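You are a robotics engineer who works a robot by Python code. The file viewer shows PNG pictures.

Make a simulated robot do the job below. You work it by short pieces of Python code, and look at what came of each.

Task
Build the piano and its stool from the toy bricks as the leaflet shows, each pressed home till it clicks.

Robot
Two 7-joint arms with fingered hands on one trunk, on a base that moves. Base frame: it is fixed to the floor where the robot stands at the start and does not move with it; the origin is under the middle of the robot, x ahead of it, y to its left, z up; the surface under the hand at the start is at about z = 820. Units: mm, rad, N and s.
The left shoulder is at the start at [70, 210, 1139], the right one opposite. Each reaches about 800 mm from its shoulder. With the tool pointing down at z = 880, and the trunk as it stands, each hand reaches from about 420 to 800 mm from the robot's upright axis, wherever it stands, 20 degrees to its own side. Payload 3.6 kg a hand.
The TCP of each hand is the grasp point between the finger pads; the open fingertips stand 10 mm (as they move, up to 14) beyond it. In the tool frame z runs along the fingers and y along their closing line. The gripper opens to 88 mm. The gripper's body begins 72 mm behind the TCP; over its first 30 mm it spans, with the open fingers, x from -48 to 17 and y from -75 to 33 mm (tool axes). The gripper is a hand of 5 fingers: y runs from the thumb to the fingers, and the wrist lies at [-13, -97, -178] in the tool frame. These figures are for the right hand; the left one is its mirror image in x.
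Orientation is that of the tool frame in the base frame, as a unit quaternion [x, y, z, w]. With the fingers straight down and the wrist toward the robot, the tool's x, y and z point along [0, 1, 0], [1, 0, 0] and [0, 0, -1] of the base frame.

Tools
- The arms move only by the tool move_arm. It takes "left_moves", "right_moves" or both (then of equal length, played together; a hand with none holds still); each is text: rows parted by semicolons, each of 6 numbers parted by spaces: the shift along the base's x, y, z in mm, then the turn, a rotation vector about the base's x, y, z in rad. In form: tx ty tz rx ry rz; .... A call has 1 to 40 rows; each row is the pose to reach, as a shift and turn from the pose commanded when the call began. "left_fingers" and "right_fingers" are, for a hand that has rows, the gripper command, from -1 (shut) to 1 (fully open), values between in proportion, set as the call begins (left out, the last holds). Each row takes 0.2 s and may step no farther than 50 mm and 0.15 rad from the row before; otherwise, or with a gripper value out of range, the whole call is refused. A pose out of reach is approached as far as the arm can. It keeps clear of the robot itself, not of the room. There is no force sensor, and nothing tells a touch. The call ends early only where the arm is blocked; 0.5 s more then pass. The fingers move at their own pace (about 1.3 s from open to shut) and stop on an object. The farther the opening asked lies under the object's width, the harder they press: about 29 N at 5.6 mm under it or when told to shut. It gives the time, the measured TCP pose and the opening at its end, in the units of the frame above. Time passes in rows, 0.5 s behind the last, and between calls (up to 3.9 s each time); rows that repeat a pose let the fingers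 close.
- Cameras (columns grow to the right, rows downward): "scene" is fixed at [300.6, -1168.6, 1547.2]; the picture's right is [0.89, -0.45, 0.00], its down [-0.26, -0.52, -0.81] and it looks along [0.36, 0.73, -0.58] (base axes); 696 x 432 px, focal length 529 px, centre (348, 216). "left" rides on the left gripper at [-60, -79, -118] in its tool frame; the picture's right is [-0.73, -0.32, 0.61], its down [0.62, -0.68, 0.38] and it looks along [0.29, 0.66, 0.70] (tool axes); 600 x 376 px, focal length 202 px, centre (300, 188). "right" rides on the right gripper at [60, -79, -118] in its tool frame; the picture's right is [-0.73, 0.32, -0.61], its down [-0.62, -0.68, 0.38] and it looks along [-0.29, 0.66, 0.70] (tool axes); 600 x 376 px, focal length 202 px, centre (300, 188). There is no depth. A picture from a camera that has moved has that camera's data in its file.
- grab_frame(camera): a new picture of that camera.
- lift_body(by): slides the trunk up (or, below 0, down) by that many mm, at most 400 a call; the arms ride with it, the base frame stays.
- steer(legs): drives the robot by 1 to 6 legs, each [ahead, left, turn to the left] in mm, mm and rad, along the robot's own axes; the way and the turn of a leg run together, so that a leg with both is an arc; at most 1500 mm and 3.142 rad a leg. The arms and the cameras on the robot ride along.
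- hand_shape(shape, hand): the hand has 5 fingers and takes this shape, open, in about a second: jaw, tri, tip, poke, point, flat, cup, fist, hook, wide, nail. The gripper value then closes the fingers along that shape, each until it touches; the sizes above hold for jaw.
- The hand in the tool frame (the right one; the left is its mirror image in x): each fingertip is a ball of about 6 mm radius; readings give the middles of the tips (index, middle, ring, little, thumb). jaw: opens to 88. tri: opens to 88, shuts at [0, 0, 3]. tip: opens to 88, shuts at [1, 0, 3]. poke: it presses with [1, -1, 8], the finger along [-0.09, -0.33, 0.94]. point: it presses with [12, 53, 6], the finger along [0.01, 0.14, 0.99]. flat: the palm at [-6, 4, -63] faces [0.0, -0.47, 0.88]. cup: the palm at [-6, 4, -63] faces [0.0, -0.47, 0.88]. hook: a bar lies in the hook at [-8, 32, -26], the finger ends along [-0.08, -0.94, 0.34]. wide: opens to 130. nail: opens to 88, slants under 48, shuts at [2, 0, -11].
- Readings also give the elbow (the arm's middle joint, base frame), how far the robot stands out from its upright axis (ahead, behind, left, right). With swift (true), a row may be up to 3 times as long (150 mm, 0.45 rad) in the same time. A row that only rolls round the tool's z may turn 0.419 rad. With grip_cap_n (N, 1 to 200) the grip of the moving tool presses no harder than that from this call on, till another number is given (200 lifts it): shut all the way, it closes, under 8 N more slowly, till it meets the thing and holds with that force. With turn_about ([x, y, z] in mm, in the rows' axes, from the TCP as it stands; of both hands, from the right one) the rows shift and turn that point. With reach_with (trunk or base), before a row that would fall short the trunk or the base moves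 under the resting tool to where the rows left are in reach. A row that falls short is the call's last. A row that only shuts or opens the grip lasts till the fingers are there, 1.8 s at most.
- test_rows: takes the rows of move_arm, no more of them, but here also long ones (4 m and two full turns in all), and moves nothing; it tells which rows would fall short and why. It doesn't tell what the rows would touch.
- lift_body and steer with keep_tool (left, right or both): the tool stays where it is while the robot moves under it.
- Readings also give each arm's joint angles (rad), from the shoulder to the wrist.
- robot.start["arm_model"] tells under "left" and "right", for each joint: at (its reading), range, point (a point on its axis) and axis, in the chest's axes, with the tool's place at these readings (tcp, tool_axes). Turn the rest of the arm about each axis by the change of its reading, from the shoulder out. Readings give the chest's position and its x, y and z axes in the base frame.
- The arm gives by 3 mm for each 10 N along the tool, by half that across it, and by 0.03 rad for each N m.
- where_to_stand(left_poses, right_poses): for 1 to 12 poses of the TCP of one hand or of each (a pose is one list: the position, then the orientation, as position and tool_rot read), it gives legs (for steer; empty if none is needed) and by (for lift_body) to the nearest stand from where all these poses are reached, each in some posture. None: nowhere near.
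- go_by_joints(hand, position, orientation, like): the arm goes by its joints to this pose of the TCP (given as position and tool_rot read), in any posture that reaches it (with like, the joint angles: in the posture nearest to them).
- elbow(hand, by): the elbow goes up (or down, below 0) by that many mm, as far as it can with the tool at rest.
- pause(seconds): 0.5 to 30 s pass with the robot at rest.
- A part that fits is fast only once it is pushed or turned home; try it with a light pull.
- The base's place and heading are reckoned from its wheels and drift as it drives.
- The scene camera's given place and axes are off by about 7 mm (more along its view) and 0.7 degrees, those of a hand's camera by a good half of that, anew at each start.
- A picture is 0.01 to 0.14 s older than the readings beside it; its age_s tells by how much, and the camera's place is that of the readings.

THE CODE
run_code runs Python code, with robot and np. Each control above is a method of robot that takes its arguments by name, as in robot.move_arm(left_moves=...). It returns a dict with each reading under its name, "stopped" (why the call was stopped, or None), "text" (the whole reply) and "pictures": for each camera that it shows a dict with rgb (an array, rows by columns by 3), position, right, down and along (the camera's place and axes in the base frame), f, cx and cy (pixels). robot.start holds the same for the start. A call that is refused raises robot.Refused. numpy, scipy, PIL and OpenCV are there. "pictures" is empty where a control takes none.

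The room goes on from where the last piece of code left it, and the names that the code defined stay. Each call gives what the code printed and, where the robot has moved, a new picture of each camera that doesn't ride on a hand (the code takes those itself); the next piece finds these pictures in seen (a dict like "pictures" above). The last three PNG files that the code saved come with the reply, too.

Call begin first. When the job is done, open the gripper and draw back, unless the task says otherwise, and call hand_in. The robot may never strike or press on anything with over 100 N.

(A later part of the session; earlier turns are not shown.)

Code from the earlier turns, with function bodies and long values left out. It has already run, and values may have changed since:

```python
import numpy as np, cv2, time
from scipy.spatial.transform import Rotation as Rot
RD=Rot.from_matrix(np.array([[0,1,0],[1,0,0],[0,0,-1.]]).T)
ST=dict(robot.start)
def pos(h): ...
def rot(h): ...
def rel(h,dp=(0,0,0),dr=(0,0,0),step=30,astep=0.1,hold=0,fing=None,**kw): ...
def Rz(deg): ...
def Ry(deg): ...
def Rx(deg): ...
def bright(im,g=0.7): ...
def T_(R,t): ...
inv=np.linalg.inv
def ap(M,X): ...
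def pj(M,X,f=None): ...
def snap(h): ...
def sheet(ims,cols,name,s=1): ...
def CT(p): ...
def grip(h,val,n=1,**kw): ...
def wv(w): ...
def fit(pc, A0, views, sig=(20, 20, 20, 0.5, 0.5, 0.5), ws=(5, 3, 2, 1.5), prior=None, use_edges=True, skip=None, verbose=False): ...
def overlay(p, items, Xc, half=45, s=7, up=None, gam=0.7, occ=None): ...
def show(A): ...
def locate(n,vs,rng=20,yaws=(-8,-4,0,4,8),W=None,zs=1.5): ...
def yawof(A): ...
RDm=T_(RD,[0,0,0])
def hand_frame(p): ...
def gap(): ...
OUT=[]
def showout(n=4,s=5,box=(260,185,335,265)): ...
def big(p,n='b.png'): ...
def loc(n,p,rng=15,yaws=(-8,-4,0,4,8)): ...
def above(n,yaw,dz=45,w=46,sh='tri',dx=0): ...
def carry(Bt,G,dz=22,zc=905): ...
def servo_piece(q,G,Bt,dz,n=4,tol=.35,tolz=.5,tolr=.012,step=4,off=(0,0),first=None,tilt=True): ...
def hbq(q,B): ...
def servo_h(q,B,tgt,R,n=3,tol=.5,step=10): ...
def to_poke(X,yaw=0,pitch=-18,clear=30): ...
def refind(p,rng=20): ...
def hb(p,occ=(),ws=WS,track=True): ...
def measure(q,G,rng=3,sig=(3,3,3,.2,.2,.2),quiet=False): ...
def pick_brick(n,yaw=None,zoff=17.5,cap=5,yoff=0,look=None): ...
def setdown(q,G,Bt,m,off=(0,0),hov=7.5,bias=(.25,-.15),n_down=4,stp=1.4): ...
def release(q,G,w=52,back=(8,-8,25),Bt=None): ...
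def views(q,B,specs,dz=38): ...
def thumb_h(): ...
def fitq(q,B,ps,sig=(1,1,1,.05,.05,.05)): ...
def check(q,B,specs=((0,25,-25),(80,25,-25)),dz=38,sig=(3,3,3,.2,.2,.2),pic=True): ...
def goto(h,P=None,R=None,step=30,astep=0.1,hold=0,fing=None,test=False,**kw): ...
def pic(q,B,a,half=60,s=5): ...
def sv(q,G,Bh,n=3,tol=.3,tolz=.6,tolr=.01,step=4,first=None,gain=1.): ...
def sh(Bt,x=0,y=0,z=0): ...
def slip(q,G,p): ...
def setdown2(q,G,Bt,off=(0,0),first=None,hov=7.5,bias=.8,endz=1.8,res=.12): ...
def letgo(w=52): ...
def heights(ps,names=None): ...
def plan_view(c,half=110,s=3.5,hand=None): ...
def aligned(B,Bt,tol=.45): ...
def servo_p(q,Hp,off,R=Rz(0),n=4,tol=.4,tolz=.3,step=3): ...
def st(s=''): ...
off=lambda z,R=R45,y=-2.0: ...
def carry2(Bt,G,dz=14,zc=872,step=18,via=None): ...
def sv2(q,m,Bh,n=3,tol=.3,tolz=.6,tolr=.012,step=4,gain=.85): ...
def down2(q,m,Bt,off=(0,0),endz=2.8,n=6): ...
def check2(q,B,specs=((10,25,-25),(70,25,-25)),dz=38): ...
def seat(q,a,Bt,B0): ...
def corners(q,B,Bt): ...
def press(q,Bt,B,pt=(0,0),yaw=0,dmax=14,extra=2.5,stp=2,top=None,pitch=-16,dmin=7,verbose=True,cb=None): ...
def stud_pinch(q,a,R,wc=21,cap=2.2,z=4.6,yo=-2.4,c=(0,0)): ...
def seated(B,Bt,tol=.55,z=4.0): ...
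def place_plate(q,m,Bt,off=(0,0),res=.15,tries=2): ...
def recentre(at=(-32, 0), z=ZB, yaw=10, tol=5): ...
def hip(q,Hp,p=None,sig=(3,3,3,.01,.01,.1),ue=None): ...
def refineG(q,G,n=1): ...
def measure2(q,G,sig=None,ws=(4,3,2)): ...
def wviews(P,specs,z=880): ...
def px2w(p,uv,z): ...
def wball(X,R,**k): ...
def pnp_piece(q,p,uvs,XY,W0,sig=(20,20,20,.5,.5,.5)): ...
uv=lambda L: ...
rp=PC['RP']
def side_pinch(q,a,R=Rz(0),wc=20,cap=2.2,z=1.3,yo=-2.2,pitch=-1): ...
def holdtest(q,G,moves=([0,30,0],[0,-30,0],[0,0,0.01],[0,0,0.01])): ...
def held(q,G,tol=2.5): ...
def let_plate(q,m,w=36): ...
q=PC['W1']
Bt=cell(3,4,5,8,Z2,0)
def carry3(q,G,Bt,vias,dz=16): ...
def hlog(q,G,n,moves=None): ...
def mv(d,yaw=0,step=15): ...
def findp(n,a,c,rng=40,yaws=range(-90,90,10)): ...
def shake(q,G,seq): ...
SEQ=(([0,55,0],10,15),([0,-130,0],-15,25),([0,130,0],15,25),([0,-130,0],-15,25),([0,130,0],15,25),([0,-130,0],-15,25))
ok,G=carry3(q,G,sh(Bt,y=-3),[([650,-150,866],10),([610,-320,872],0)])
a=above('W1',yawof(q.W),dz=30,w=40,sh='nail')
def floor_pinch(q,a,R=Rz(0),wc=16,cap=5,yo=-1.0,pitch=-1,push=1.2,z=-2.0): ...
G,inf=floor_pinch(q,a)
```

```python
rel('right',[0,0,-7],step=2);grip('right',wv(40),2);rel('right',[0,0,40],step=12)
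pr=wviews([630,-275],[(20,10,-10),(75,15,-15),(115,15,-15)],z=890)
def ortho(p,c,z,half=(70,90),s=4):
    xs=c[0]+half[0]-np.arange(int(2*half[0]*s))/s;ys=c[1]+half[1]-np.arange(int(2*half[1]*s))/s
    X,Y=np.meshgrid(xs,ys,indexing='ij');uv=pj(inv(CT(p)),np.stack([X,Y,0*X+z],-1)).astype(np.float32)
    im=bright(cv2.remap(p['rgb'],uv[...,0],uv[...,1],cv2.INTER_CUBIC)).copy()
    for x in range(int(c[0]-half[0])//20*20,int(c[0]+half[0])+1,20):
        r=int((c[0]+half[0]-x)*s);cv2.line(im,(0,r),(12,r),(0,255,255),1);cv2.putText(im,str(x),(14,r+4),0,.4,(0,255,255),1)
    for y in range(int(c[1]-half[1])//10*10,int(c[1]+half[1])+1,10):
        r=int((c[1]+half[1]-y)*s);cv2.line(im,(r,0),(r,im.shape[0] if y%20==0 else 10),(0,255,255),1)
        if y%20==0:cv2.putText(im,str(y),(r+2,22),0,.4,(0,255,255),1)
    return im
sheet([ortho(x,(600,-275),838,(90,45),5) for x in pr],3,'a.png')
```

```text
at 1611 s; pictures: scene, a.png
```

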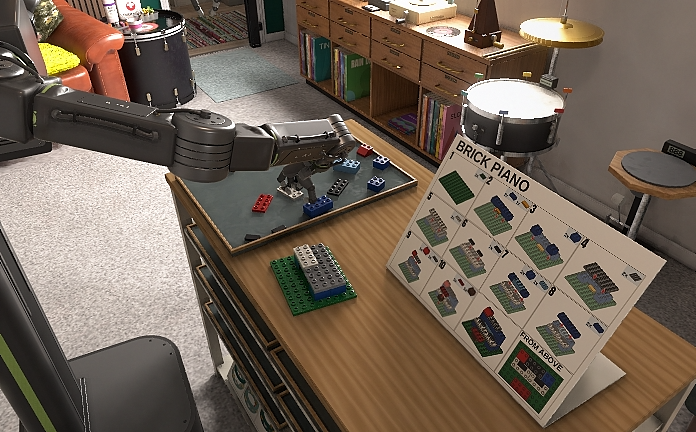

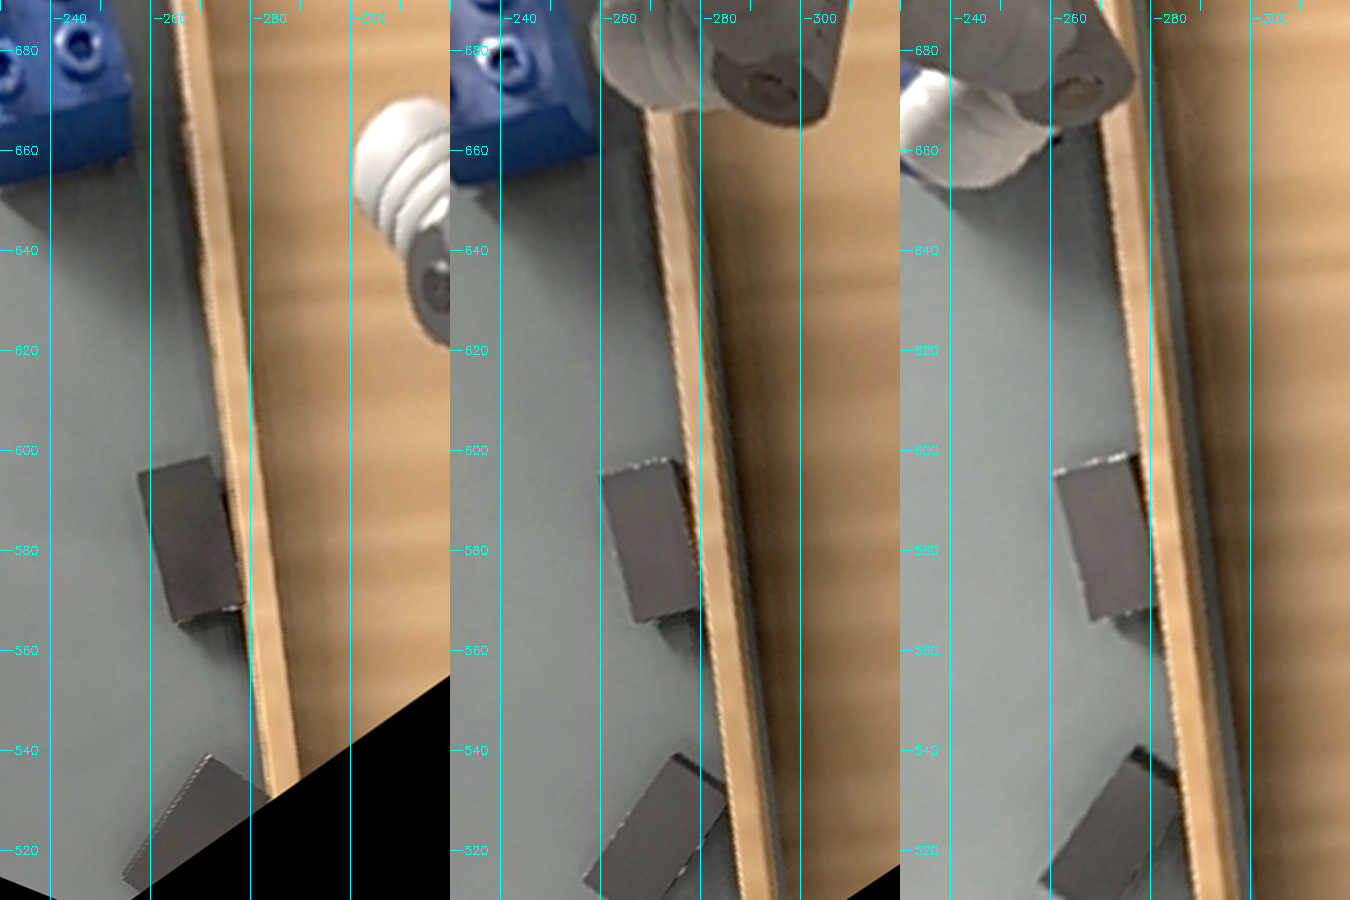

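```python
goto('right',[680,-150,880],Rz(25)*RD,step=30,astep=.14,hold=1);a=snap('right')
findp('W1',a,[660,-137],12,range(5,40,8));locate('RP',[a],6,zs=2)
a=above('W1',yawof(q.W),dz=30,w=38,sh='nail');loc('W1',a,5)
G,inf=side_pinch(q,a,yo=-1.0,z=-0.6,cap=3,wc=18)
def on_support(q,G,sup,Bs,hov=7,rest=4.3):
    # Bs: wanted pose of q in the support's frame (bottom on the stud tops)
    p=snap('right');_,Hs,inf=hip(sup,inv(sup.W)@hand_frame(p),p);print('support',inf['ns'],show(Hs))
    if inf['ns']>=4: sup.W=hand_frame(p)@inv(Hs);sup.W=T_(Rz(yawof(sup.W)),sup.W[:3,3])
    G0=T_(Rz(yawof(G)),G[:3,3]);Hw=sup.W@sh(Bs,z=hov)@inv(G0)
    goto('right',np.r_[pos('right')[:2],Hw[2,3]],step=5);ok,G=held(q,G)
    if not ok:return ok,G
    goto('right',Hw[:3,3],Rot.from_matrix(Hw[:3,:3])*RD,step=9,astep=.06,hold=1);ok,G=held(q,G)
    return ok,G
Bs=T_(Rz(90),[0,0,6.4+4.3])
if inf['ns']>=3:
    ok,G=on_support(q,G,rp,Bs,hov=5)
    a=snap('right');sheet([overlay(a,[(rp,inv(CT(a))@rp.W,(0,255,255)),(q,inv(CT(a))@hand_frame(a)@G,(255,0,255))],ap(inv(CT(a))@rp.W,[0,0,10]),55,6)],1,'b.png')
```

```text
W1 [660.02 -137.92 827.63 | -0.04 -0.01 20.44] sc 0.97 169 8 0.99 [0.093 0.059 0.224]
RP [583.80 -154.38 827.25 | -0.00 0.06 -36.75] sc 0.99 84 6 0.98 [0.037 0.042 0.226]
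W1 [660.03 -138.47 826.46 | -0.06 -0.08 20.46] sc 0.93 132 6 0.88 [0.168 0.105 0.309]
    [-0.80 0.35 36.19 | -0.19 0.19 0.16] 6 1.0
    [0.61 -1.85 16.82 | -0.07 -0.04 -0.42] 5 1.0
    [0.60 -1.85 16.81 | 0.00 -0.19 -0.42] 5 1.0
    [1.39 -0.64 3.13 | 0.08 -0.68 0.42] 5 1.0
    [1.54 -0.69 3.00 | 0.12 -1.02 0.44] 5 1.0
    [-0.15 -1.18 -0.66 | -0.13 -1.04 -0.26] 5 0.9
    [-0.21 -0.89 -0.95 | -0.08 -1.17 0.28] 5 1.0
    [0.33 -1.26 0.14 | -0.10 -1.32 0.32] 5 1.0
close t 1622.6 w 26.6 gap 26.2 [  2.8  18.  -11.4] [  1.  -21.2 -11.1]
wait t 1623.5 w 26.6 gap 26.2 [  2.8  18.  -11.4] [  1.  -21.2 -11.1]
[-1.89 1.77 -0.65 | -0.15 1.32 0.44] 4
up t 1624.7 w 26.6 gap 26.6 [ 1.7 18.4 -9.4] [  1.  -21.2 -11.1]
[-2.72 1.58 -0.34 | -5.46 1.51 -0.08] 5
support 5 [52.27 59.34 4.12 | 0.45 -2.27 57.47]
t 1625.6 gap 26.6 G [-2.82 1.52 -0.39 | -6.99 1.55 -0.14] 5 1.0 
t 1628.9 gap 26.6 G [-1.87 0.66 -1.55 | -10.07 1.38 -0.25] 5 1.0
at 1629 s; pictures: scene, a.png, b.png
```

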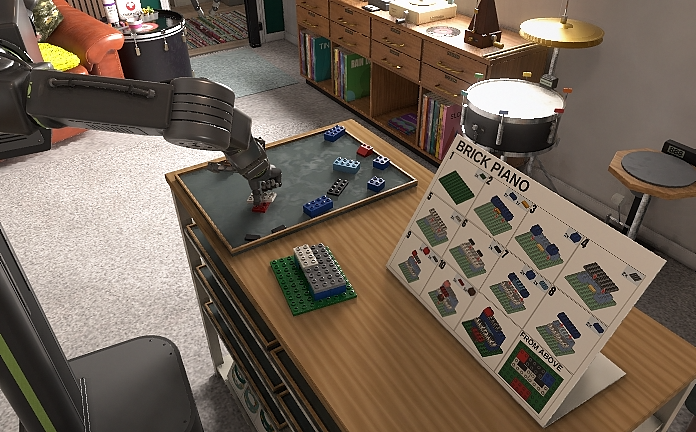

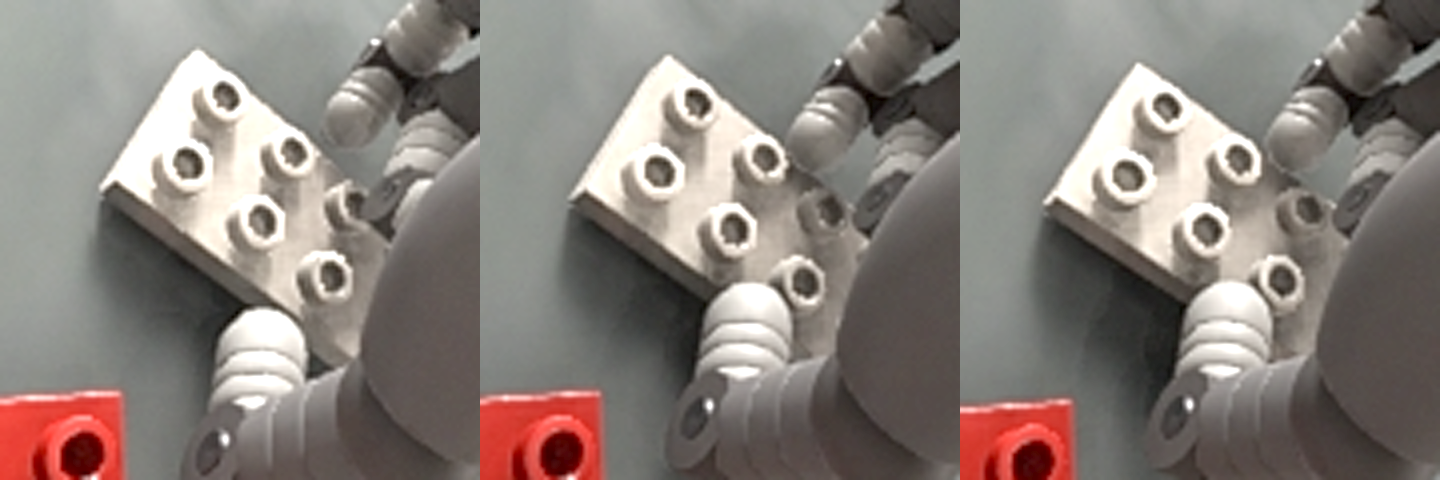

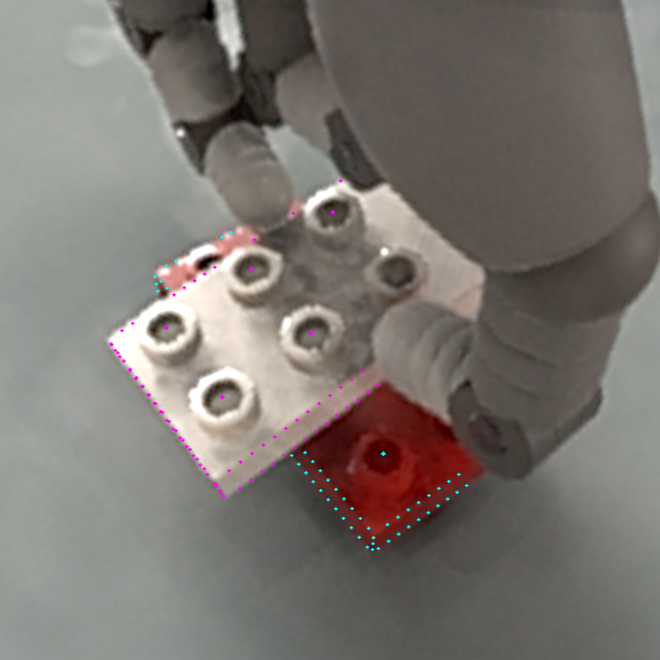

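```python
def rel_sup(q,G,sup):
    p=snap('right');C=inv(CT(p));Wq=hand_frame(p)@G
    A,inf=fit(sup,sup.W,[(p,C,[(q,Wq)])],sig=(3,3,.3,.003,.003,.02),ws=(4,3,2));sup.W=A;D=inv(A)@Wq;print('on support',show(D),inf['ne'],inf['ns'],inf['inl']);return p,D
p,D=rel_sup(q,G,rp)
rel('right',rp.W[:3,:3]@np.array([-D[0,3],-D[1,3],12.5-D[2,3]]),step=2,hold=1);ok,G=held(q,G);p,D=rel_sup(q,G,rp)
rel('right',rp.W[:3,:3]@np.array([-D[0,3],-D[1,3],10.2-D[2,3]]),step=1.5,hold=1);ok,G=held(q,G);p,D=rel_sup(q,G,rp)
grip('right',wv(37),2);st();ok,G=held(q,G);p,D=rel_sup(q,G,rp);a=p
def pic2(a,G,sup): return overlay(a,[(sup,inv(CT(a))@sup.W,(0,255,255)),(q,inv(CT(a))@hand_frame(a)@G,(255,0,255))],ap(inv(CT(a))@sup.W,[0,0,10]),55,6)
sheet([pic2(a,G,rp)],1,'a.png')
```

```text
on support [0.55 0.05 15.42 | -10.53 1.55 89.77] 66 1 0.9
t 1629.8 gap 26.6 G [-1.74 0.59 -1.61 | -10.24 0.74 -0.18] 5 1.0 
on support [-0.06 0.95 12.21 | -10.52 0.94 89.79] 58 1 0.87
t 1630.7 gap 26.6 G [-1.78 1.01 -1.38 | -6.34 0.85 -0.14] 5 1.0 
on support [0.30 0.86 9.53 | -6.70 0.93 89.81] 58 2 0.9
 t 1632.2 w 37.0 gap 37.0 [ 1.1 24.9 -9.6] [  1.6 -25.1 -11.6]
t 1632.2 gap 37.0 G [-1.42 1.34 -1.72 | -4.07 -0.13 -0.99] 5 1.0 
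on support [0.32 0.97 9.04 | -4.42 -0.04 89.93] 60 1 0.95
at 1632 s; pictures: scene, a.png
```

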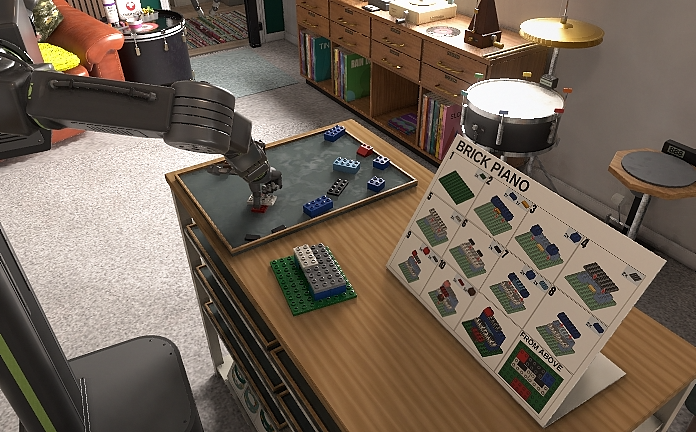

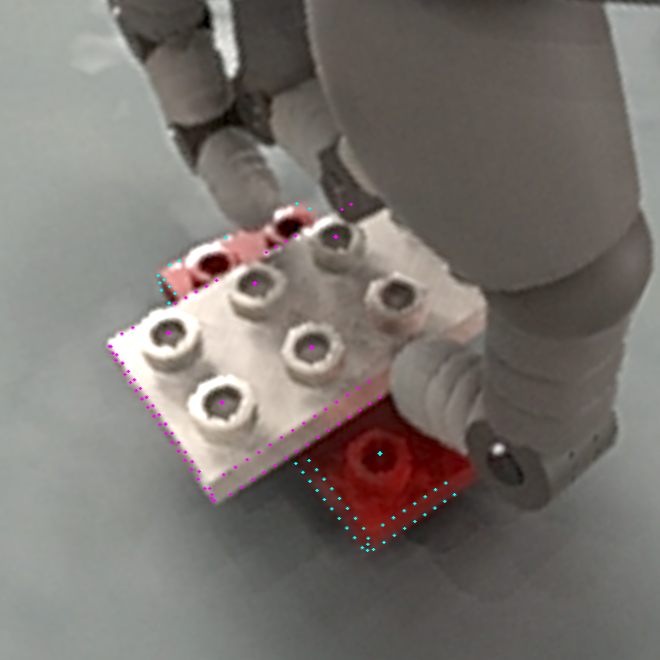

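```python
def cage(q,G,z=-5.0,wc=17,cap=4,yo=-1.2,xo=0.4):
    Hp=inv(G)
    for i in range(4):
        p,Hp,inf=hip(q,Hp,sig=(3,3,3,.1,.1,.1));d=np.array([xo,yo,z])-Hp[:3,3];print('   ',show(Hp),inf['ns'],np.array(ST['right_fingertips'])[[0,4]].ravel())
        if i==3 or (abs(d[2])<.4 and np.hypot(d[0],d[1])<.7):break
        d[2]=max(d[2],-3.5);Rw=(hand_frame(p)@inv(Hp))[:3,:3];rel('right',Rz(yawof(hand_frame(p)@inv(Hp))).apply(d),step=1.5,hold=1);Hp=Hp.copy();Hp[:3,3]+=d
    OUT[:]=[p]
    grip('right',wv(wc),2,grip_cap_n=cap);rel('right',[0,0,.01],hold=2);st('close');a,Hp,inf=hip(q,Hp,sig=(3,3,3,.1,.1,.1));print(show(inv(Hp)),inf['ns']);OUT.append(a)
    rel('right',[0,0,7],step=2,hold=0);st('up');a,Hp,inf=hip(q,Hp,sig=(3,3,3,.1,.1,.1));print(show(inv(Hp)),inf['ns']);OUT.append(a)
    showout(3,4,(225,165,345,285));return inv(Hp),inf
G,inf=cage(q,G)
```

```text
[1.37 -1.40 1.71 | 4.12 0.11 1.00] 5 [  1.1  24.9  -9.6   1.6 -25.1 -11.6]
    [1.54 -1.43 -1.71 | 4.02 -0.98 1.02] 5 [  1.1  24.9  -9.6   1.6 -25.1 -11.6]
    [0.49 -1.00 -3.34 | 3.45 -0.07 0.66] 4 [  1.2  23.8 -10.6   1.6 -25.1 -11.6]
    [0.15 -0.44 -3.77 | 3.67 -0.04 0.71] 4 [  1.2  23.8 -10.6   0.4 -24.9 -11.6]
close t 1636.5 w 28.0 gap 27.6 [  2.2  19.7 -10.1] [  0.8 -20.9 -11.3]
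[-0.87 0.70 4.78 | -4.04 0.90 -1.03] 4
up t 1637.8 w 27.5 gap 26.6 [  1.5  18.7 -10.6] [  0.8 -20.9 -11.3]
[-0.99 0.97 3.80 | -4.05 -0.70 -0.45] 4
at 1638 s; pictures: scene, a.png
```

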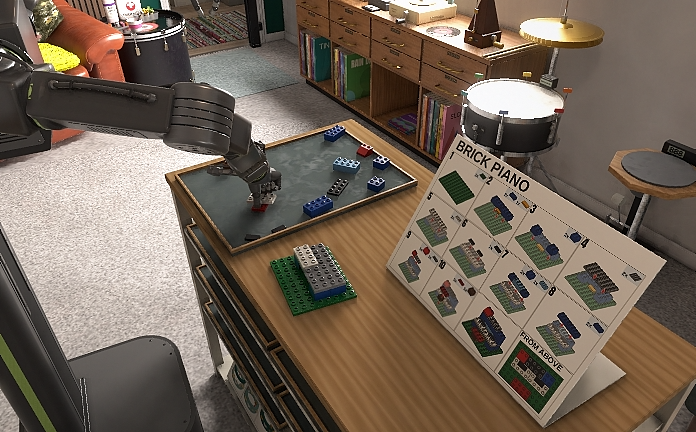

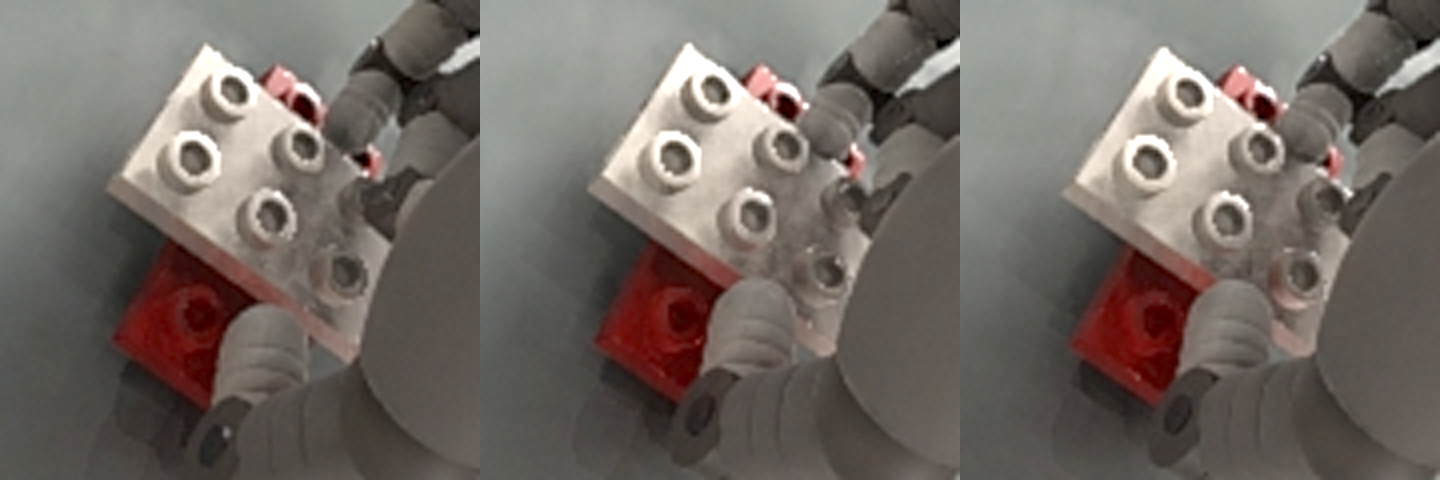

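```python
print(pos('right'))
rel('right',[0,0,6],step=2,hold=1);ok,G=held(q,G);a=snap('right');print(pos('right'))
OUT[:]=[a];showout(1,7,(225,165,345,285))
```

```text
[ 585.3 -156.2  837.7]
t 1638.9 gap 27.0 G [-0.56 1.54 4.17 | -4.56 1.43 7.34] 2 0.75 LOST?
[ 585.  -155.4  843.3]
at 1639 s; pictures: scene, a.png
```

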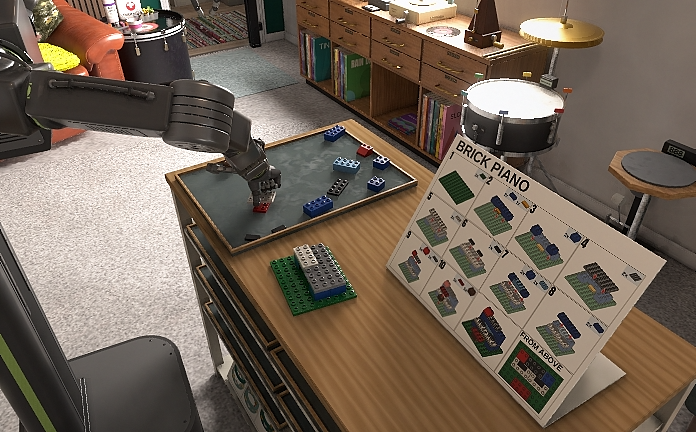

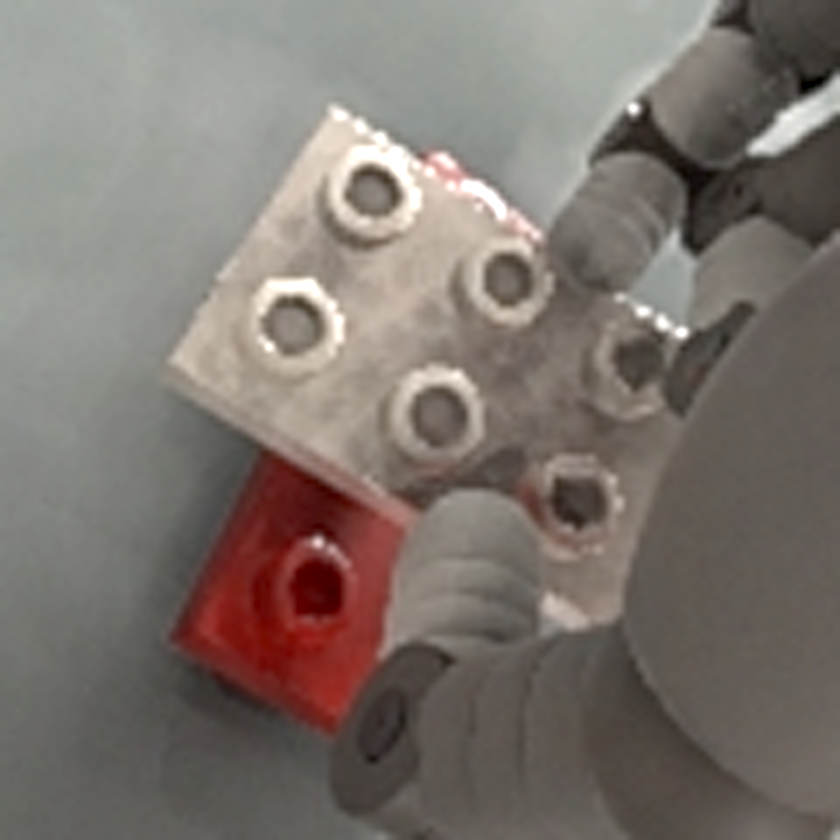

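```python
def multifit(q,G,p,rolls=(-20,-10,0,10),pitches=(-10,0,10),dzs=(0,-3)):
    C=inv(CT(p))@hand_frame(p);res_=[]
    for rx in rolls:
        for ry in pitches:
            for dz in dzs:
                G0=T_(Rz(yawof(G))*Ry(ry)*Rx(rx),G[:3,3]+[0,0,dz])
                try:
                    A,inf=fit(q,G0,[(p,C,[])],sig=(3,3,3,.2,.2,.2),ws=(5,3,2),use_edges=(q.kind=='tile'))
                    res_.append(((inf['ns'] if q.kind!='tile' else inf['ne'])*inf['inl']-.02*inf['cost'],A,inf))
                except Exception:pass
    res_.sort(key=lambda t:-t[0])
    for r_ in res_[:3]:print(round(r_[0],2),show(r_[1]),r_[2]['ns'],r_[2]['ne'])
    return res_[0][1]
G=multifit(q,T_(Rz(0),[-1,1,3]),a);st()
def picG(q,a,G,half=45,s=8): C=inv(CT(a))@hand_frame(a);return overlay(a,[(q,C@G,(255,0,255))],ap(C,G[:3,3]),half,s)
sheet([picG(q,a,G)],1,'a.png')
```

```text
4.0 [-1.75 0.28 2.30 | -9.63 -9.13 1.73] 4 0
3.99 [-1.65 0.24 2.17 | -9.58 -9.24 1.77] 4 0
3.99 [-1.80 0.29 2.33 | -9.62 -9.05 1.71] 4 0
 t 1638.9 w 26.3 gap 27.0 [  0.7  19.3 -11.3] [  1.5 -20.7 -10.8]
at 1639 s; pictures: a.png
```

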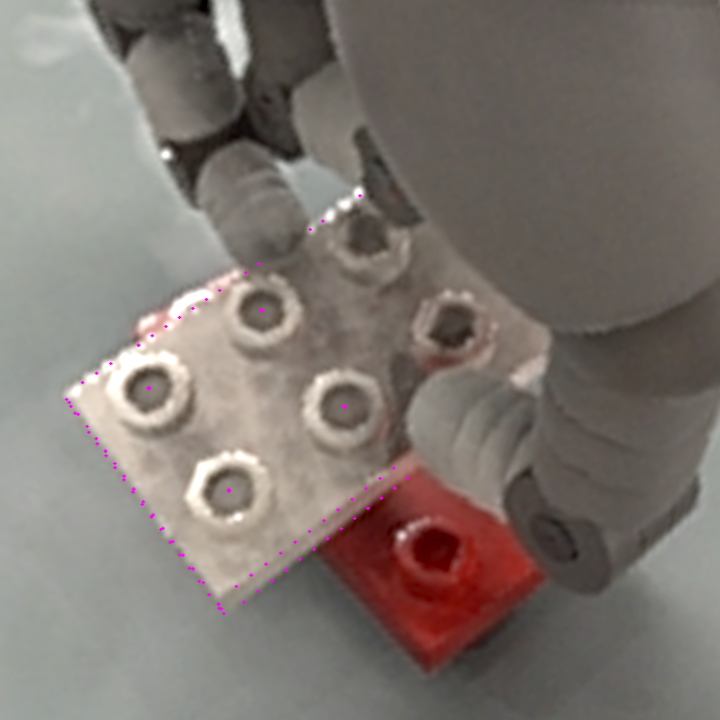

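```python
p,D=rel_sup(q,G,rp)
rel('right',rp.W[:3,:3]@np.array([-D[0,3],-D[1,3],11-D[2,3]]),step=2,hold=1);a=snap('right');G=multifit(q,G,a,(-10,-3),(-9,0),(0,));p,D=rel_sup(q,G,rp)
rel('right',rp.W[:3,:3]@np.array([0,0,-2]),step=1,hold=1)
grip('right',wv(32),2);st();a=snap('right');G=multifit(q,G,a,(-5,0),(-5,0),(0,2));p,D=rel_sup(q,G,rp)
sheet([pic2(p,G,rp)],1,'a.png')
```

```text
on support [0.35 -0.32 17.56 | -9.94 -9.03 92.15] 54 0 0.8
4.0 [-1.41 0.70 1.88 | -3.06 -9.49 1.37] 4 0
4.0 [-1.41 0.69 1.88 | -3.11 -9.49 1.36] 4 0
3.99 [-1.44 0.71 1.90 | -3.07 -9.42 1.36] 4 0
on support [-1.27 0.28 13.10 | -3.31 -9.29 90.46] 52 1 0.91
 t 1642.0 w 31.3 gap 33.2 [  1.4  22.8 -10.6] [  0.5 -23.4 -11.8]
3.99 [-1.48 0.32 2.80 | -0.49 -9.41 1.88] 4 0
3.99 [-1.55 0.34 2.87 | -0.52 -9.34 1.87] 4 0
3.99 [-1.48 0.31 2.80 | -0.53 -9.41 1.87] 4 0
on support [-0.36 0.19 10.07 | -0.75 -9.21 90.36] 46 1 0.9
at 1642 s; pictures: scene, a.png
```

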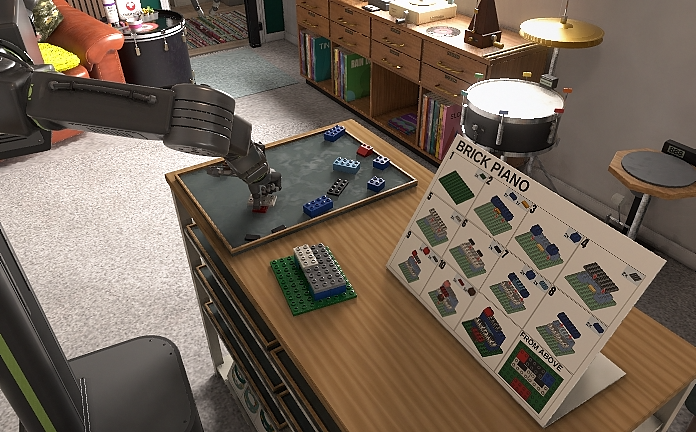

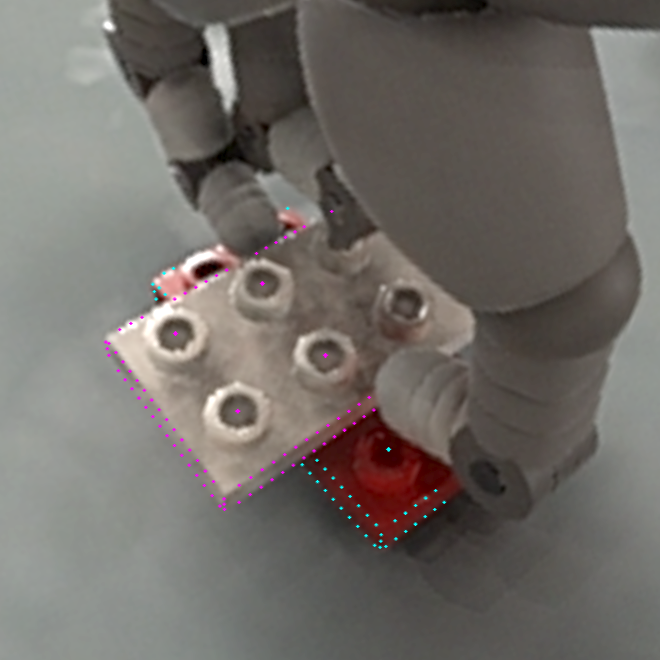

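```python
grip('right',wv(42),2);rel('right',[0,0,8],step=2);OUT[:]=[snap('right')];rel('right',[0,0,30],step=8)
pw=wviews([585,-155],[(55,20,-20),(0,20,-20)],z=875)
q.W=rp.W@T_(Rz(90),[0,0,10]);ims=[]
for x in pw:
    Gx=multifit(q,inv(hand_frame(x))@q.W,x,(0,),(-8,0),(0,));Wq=hand_frame(x)@Gx;print('white',show(Wq))
    A,inf=fit(rp,T_(Rz(yawof(rp.W)),rp.W[:3,3]),[(x,inv(CT(x)),[(q,Wq)])],sig=(3,3,2,.1,.1,.05),ws=(4,3,2));print('red',show(A),inf['ns'],inf['inl'],'rel',show(inv(A)@Wq))
    ims.append(overlay(x,[(rp,inv(CT(x))@A,(0,255,255)),(q,inv(CT(x))@Wq,(255,0,255))],ap(inv(CT(x))@A,[0,0,10]),50,7))
sheet(ims,2,'a.png')
```

```text
7.98 [-21.74 21.45 -38.43 | -2.20 -9.66 -0.14] 8 0
7.97 [-21.75 21.45 -38.42 | -2.19 -9.60 -0.14] 8 0
white [583.80 -155.72 837.82 | -2.13 -9.43 54.91]
red [584.03 -155.42 825.98 | 1.82 0.41 -34.81] 4 0.73 rel [-0.11 -0.00 11.85 | -2.56 -7.61 89.79]
7.99 [-19.02 19.37 -37.22 | -2.47 -9.50 55.11] 8 0
7.99 [-19.02 19.36 -37.23 | -2.47 -9.46 55.11] 8 0
white [582.82 -155.58 837.49 | -2.36 -9.68 55.12]
red [582.51 -155.36 827.15 | 0.10 0.87 -34.74] 3 0.95 rel [0.23 0.02 10.34 | -3.24 -9.58 90.00]
at 1648 s; pictures: scene, a.png
```

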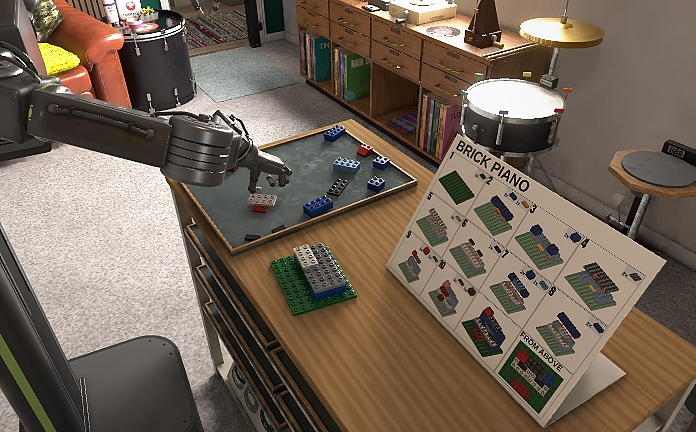

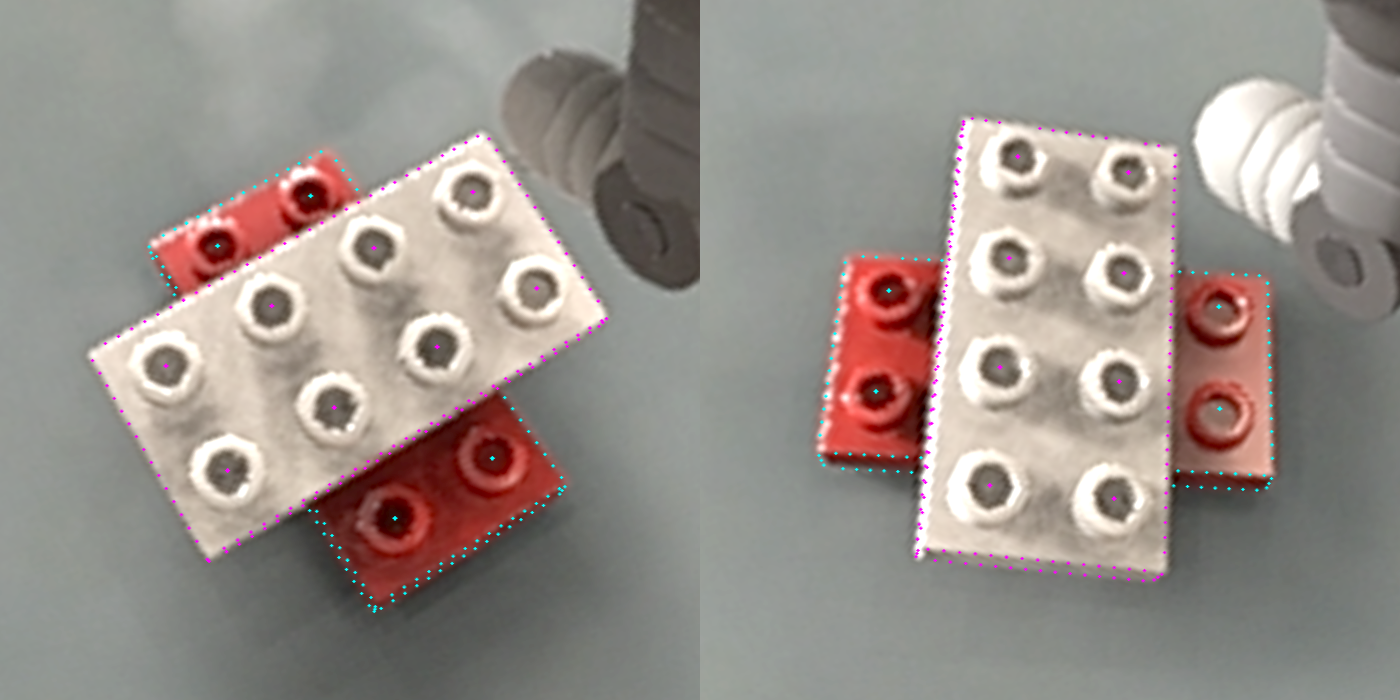

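```python
Wq_=Wq.copy();rp.W=T_(Rz(-34.75),[583.3,-155.5,826.8])
F=rp.W@T_(Rz(90),[0,0,0])   # x along the closing line, z from the red plate's bottom
def hF(Wq):
    p=snap('right');G=multifit0(q,inv(hand_frame(p))@Wq,p);return p,G
def multifit0(q,G,p):
    C=inv(CT(p))@hand_frame(p);A,inf=fit(q,G,[(p,C,[])],sig=(3,3,3,.15,.15,.1),ws=(5,3,2),use_edges=False);return A
Dw=T_(Ry(-9.5)*Rx(-2.5),[0,0,10.6])  # white in F
grip('right',wv(35),1)
goto('right',ap(F,[0,-1.2,24]),Rz(yawof(F))*Ry(-3)*RD,step=20,astep=.14,hold=1)
for tz in (12,7):
    p,G=hF(F@Dw);H=Dw@inv(G);print(show(H))
    rel('right',F[:3,:3]@(np.array([-0.5,-1.2,tz])-H[:3,3]),step=3,hold=1)
p,G=hF(F@Dw);H=Dw@inv(G);print(show(H));OUT[:]=[p]
grip('right',wv(24),2,grip_cap_n=2.5);st();p,G=hF(F@Dw);H=Dw@inv(G);print(show(H),show(G));OUT.append(p)
showout(2,6,(225,165,345,285))
```

```text
[-0.43 0.40 23.06 | -0.25 -2.33 0.20]
[-0.24 -1.20 13.37 | -0.31 -3.25 0.38]
[0.87 -1.39 7.18 | -1.17 -2.52 0.49]
 t 1655.1 w 28.5 gap 29.1 [  2.6  20.7 -10.9] [  0.7 -21.4 -11.8]
[0.24 -1.71 7.32 | -2.05 -1.29 -0.26] [-0.17 1.59 3.34 | -0.42 -8.21 -0.04]
at 1655 s; pictures: scene, a.png
```

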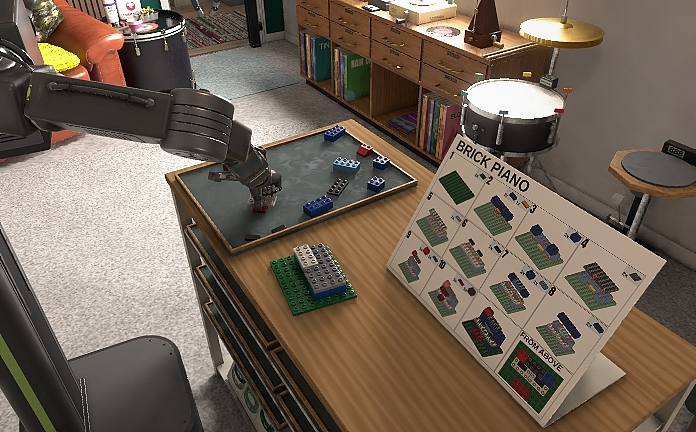

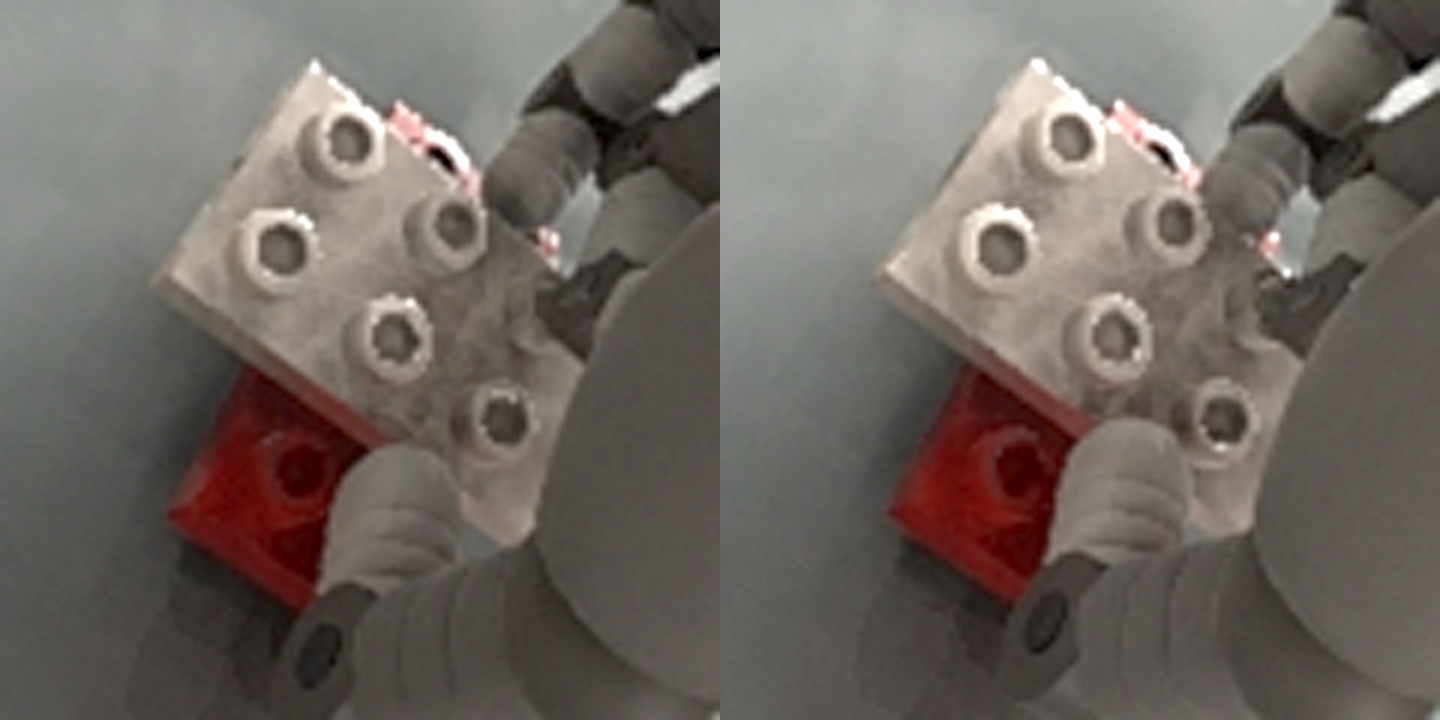

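```python
grip('right',wv(36),2);st()
p,G=hF(F@Dw);H=Dw@inv(G);print(show(H))
rel('right',F[:3,:3]@(np.array([-1.6,-1.2,8.5])-H[:3,3]),F[:3,:3]@np.array([0,np.radians(-3),0]),step=2,hold=1)
p,G=hF(F@Dw);H=Dw@inv(G);print(show(H));z0=H[2,3];cmd=0
for i in range(6):
    rel('right',[0,0,-1.2],hold=0);cmd+=1.2;p,G=hF(hand_frame(p)@G);H=Dw@inv(G);give=cmd-(z0-H[2,3]);print('give %.1f'%give,show(H),np.array(ST['right_fingertips'])[[0,4]].ravel())
    if give>2.6:break
OUT[:]=[p]
grip('right',wv(26),2,grip_cap_n=4);st();p,G=hF(hand_frame(p)@G);print(show(G));OUT.append(p)
showout(2,6,(225,165,345,285))
```

```text
t 1656.3 w 36.2 gap 32.3 [  1.   22.5 -10.8] [  1.5 -22.8 -12. ]
[1.09 -1.36 6.68 | -1.51 -1.86 0.03]
[-0.84 -1.29 7.96 | -1.73 -4.91 0.27]
give 1.1 [-0.59 -1.42 7.85 | -2.25 -5.59 0.06] [  1.   22.5 -10.8   0.8 -24.3 -12.2]
give 2.2 [-1.04 -0.76 7.77 | -1.44 -4.88 0.08] [  1.   22.5 -10.8   0.8 -24.3 -12.2]
give 2.7 [-0.70 -0.96 7.09 | -1.37 -5.09 0.11] [  1.   22.5 -10.8   0.9 -23.3 -12.1]
 t 1660.2 w 29.1 gap 26.6 [  0.9  20.1 -10.7] [  0.4 -19.5 -12.2]
[0.26 0.09 3.39 | -0.94 -7.34 0.44]
at 1660 s; pictures: scene, a.png
```

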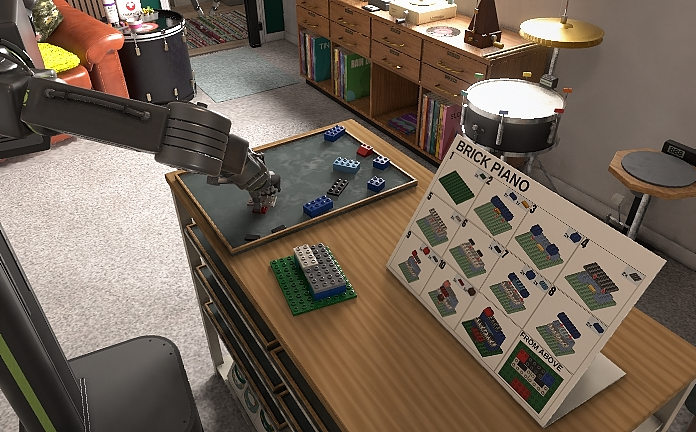

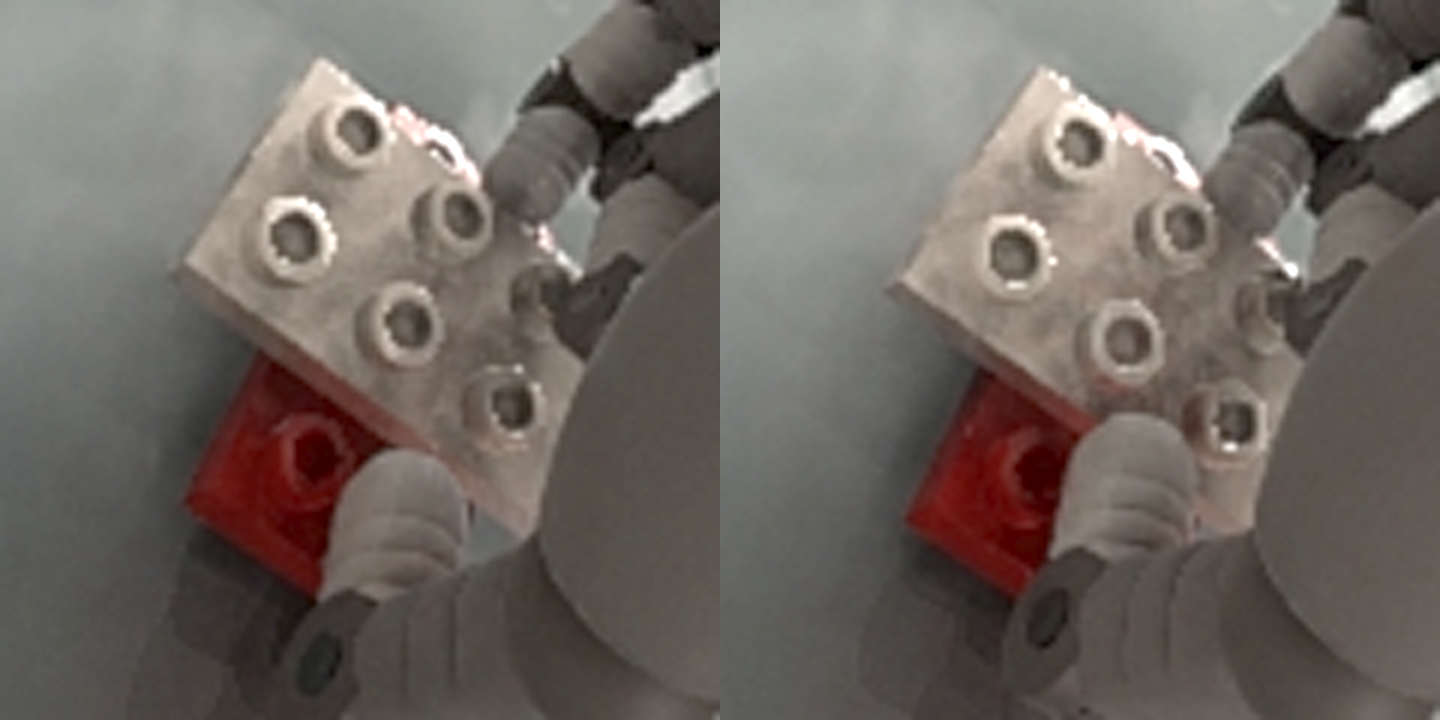

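```python
def turn_about(Xh,deg,extra=(0,0,0)):
    Hw=T_(rot('right'),pos('right'))@inv(RDm);Xw=ap(Hw,Xh);ax=Hw[:3,1];ax=np.r_[ax[:2],0]/np.linalg.norm(ax[:2]);Rr=Rot.from_rotvec(ax*np.radians(deg))
    d=Xw+Rr.apply(Hw[:3,3]-Xw)-Hw[:3,3];rel('right',d+np.array(extra),Rr.as_rotvec(),step=1.5,astep=.035,hold=1)
OUT.clear()
for i in range(3):
    turn_about([-22,1,5],-4.5);p=snap('right');G=multifit(q,G,p,(0,),(-12,-6,0),(0,));print('white world',show(hand_frame(p)@G),gap());OUT.append(p)
showout(3,4,(225,165,345,285))
```

```text
3.98 [0.13 0.89 3.13 | -2.51 -8.62 1.78] 4 0
3.98 [0.16 0.88 3.11 | -2.50 -8.67 1.79] 4 0
3.98 [0.07 0.89 3.19 | -2.58 -8.54 1.72] 4 0
white world [584.03 -158.54 838.84 | -3.17 -18.61 56.96] 27.0
3.99 [0.06 0.15 3.00 | -5.51 -7.20 1.76] 4 0
3.99 [0.09 0.15 2.98 | -5.51 -7.26 1.77] 4 0
3.99 [0.05 0.16 3.00 | -5.50 -7.18 1.75] 4 0
white world [582.21 -158.11 840.83 | -6.40 -21.73 57.31] 26.8
4.0 [0.12 0.04 2.61 | -5.57 -6.83 1.65] 4 0
3.99 [0.15 0.03 2.58 | -5.58 -6.88 1.66] 4 0
3.99 [0.11 0.04 2.61 | -5.57 -6.80 1.64] 4 0
white world [582.34 -158.61 842.77 | -6.58 -25.93 57.42] 26.8
at 1663 s; pictures: scene, a.png
```

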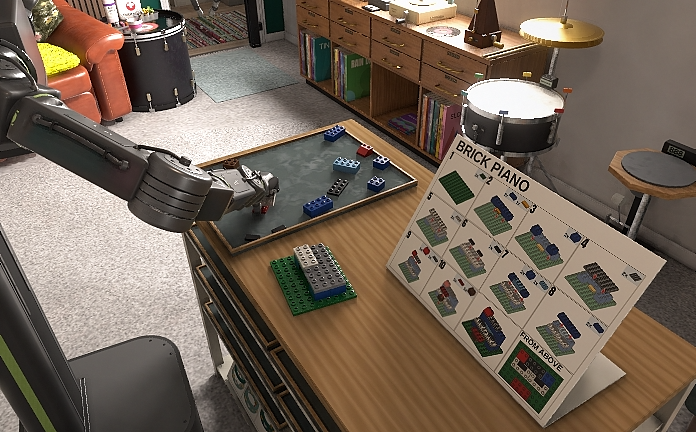

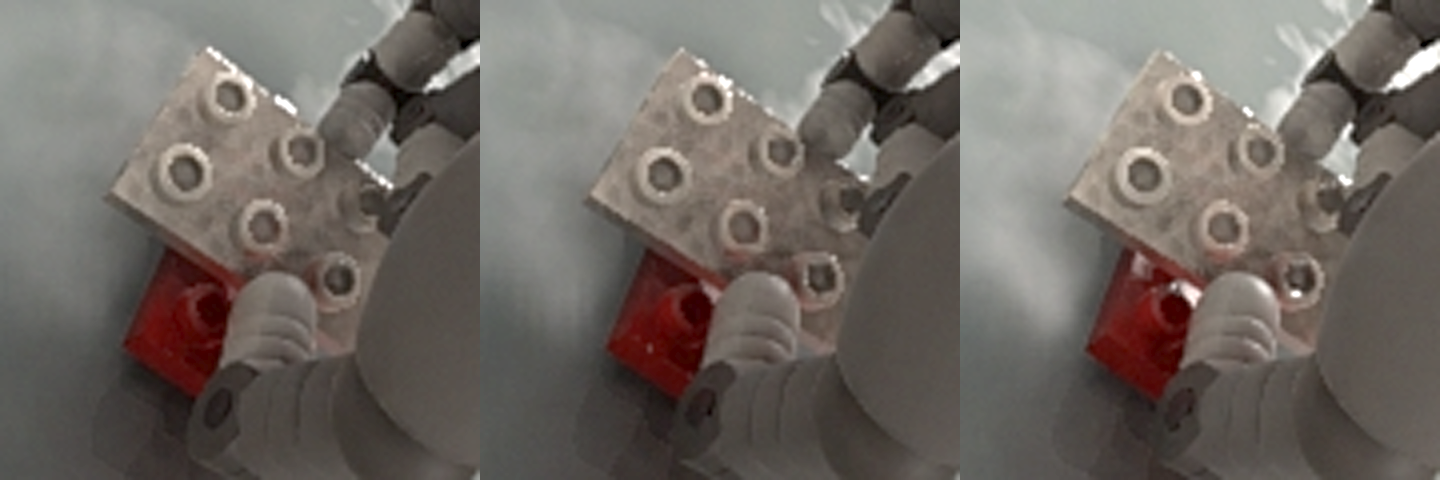

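```python
OUT.clear()
rel('right',[0,0,9],step=2,hold=0);p=snap('right');OUT.append(p);ok,G=held(q,G)
turn_about([0,0,3],16,extra=(0,0,3));p=snap('right');OUT.append(p);ok,G=held(q,G);print(pos('right'))
showout(3,4,(205,165,345,305))
```

```text
t 1664.7 gap 26.4 G [-0.74 -0.18 1.85 | -9.17 -9.66 2.69] 4 1.0 
t 1666.7 gap 27.6 G [-0.05 -0.47 1.19 | -10.43 -9.09 3.25] 4 1.0 
[ 583.9 -159.6  849.6]
at 1667 s; pictures: scene, a.png
```

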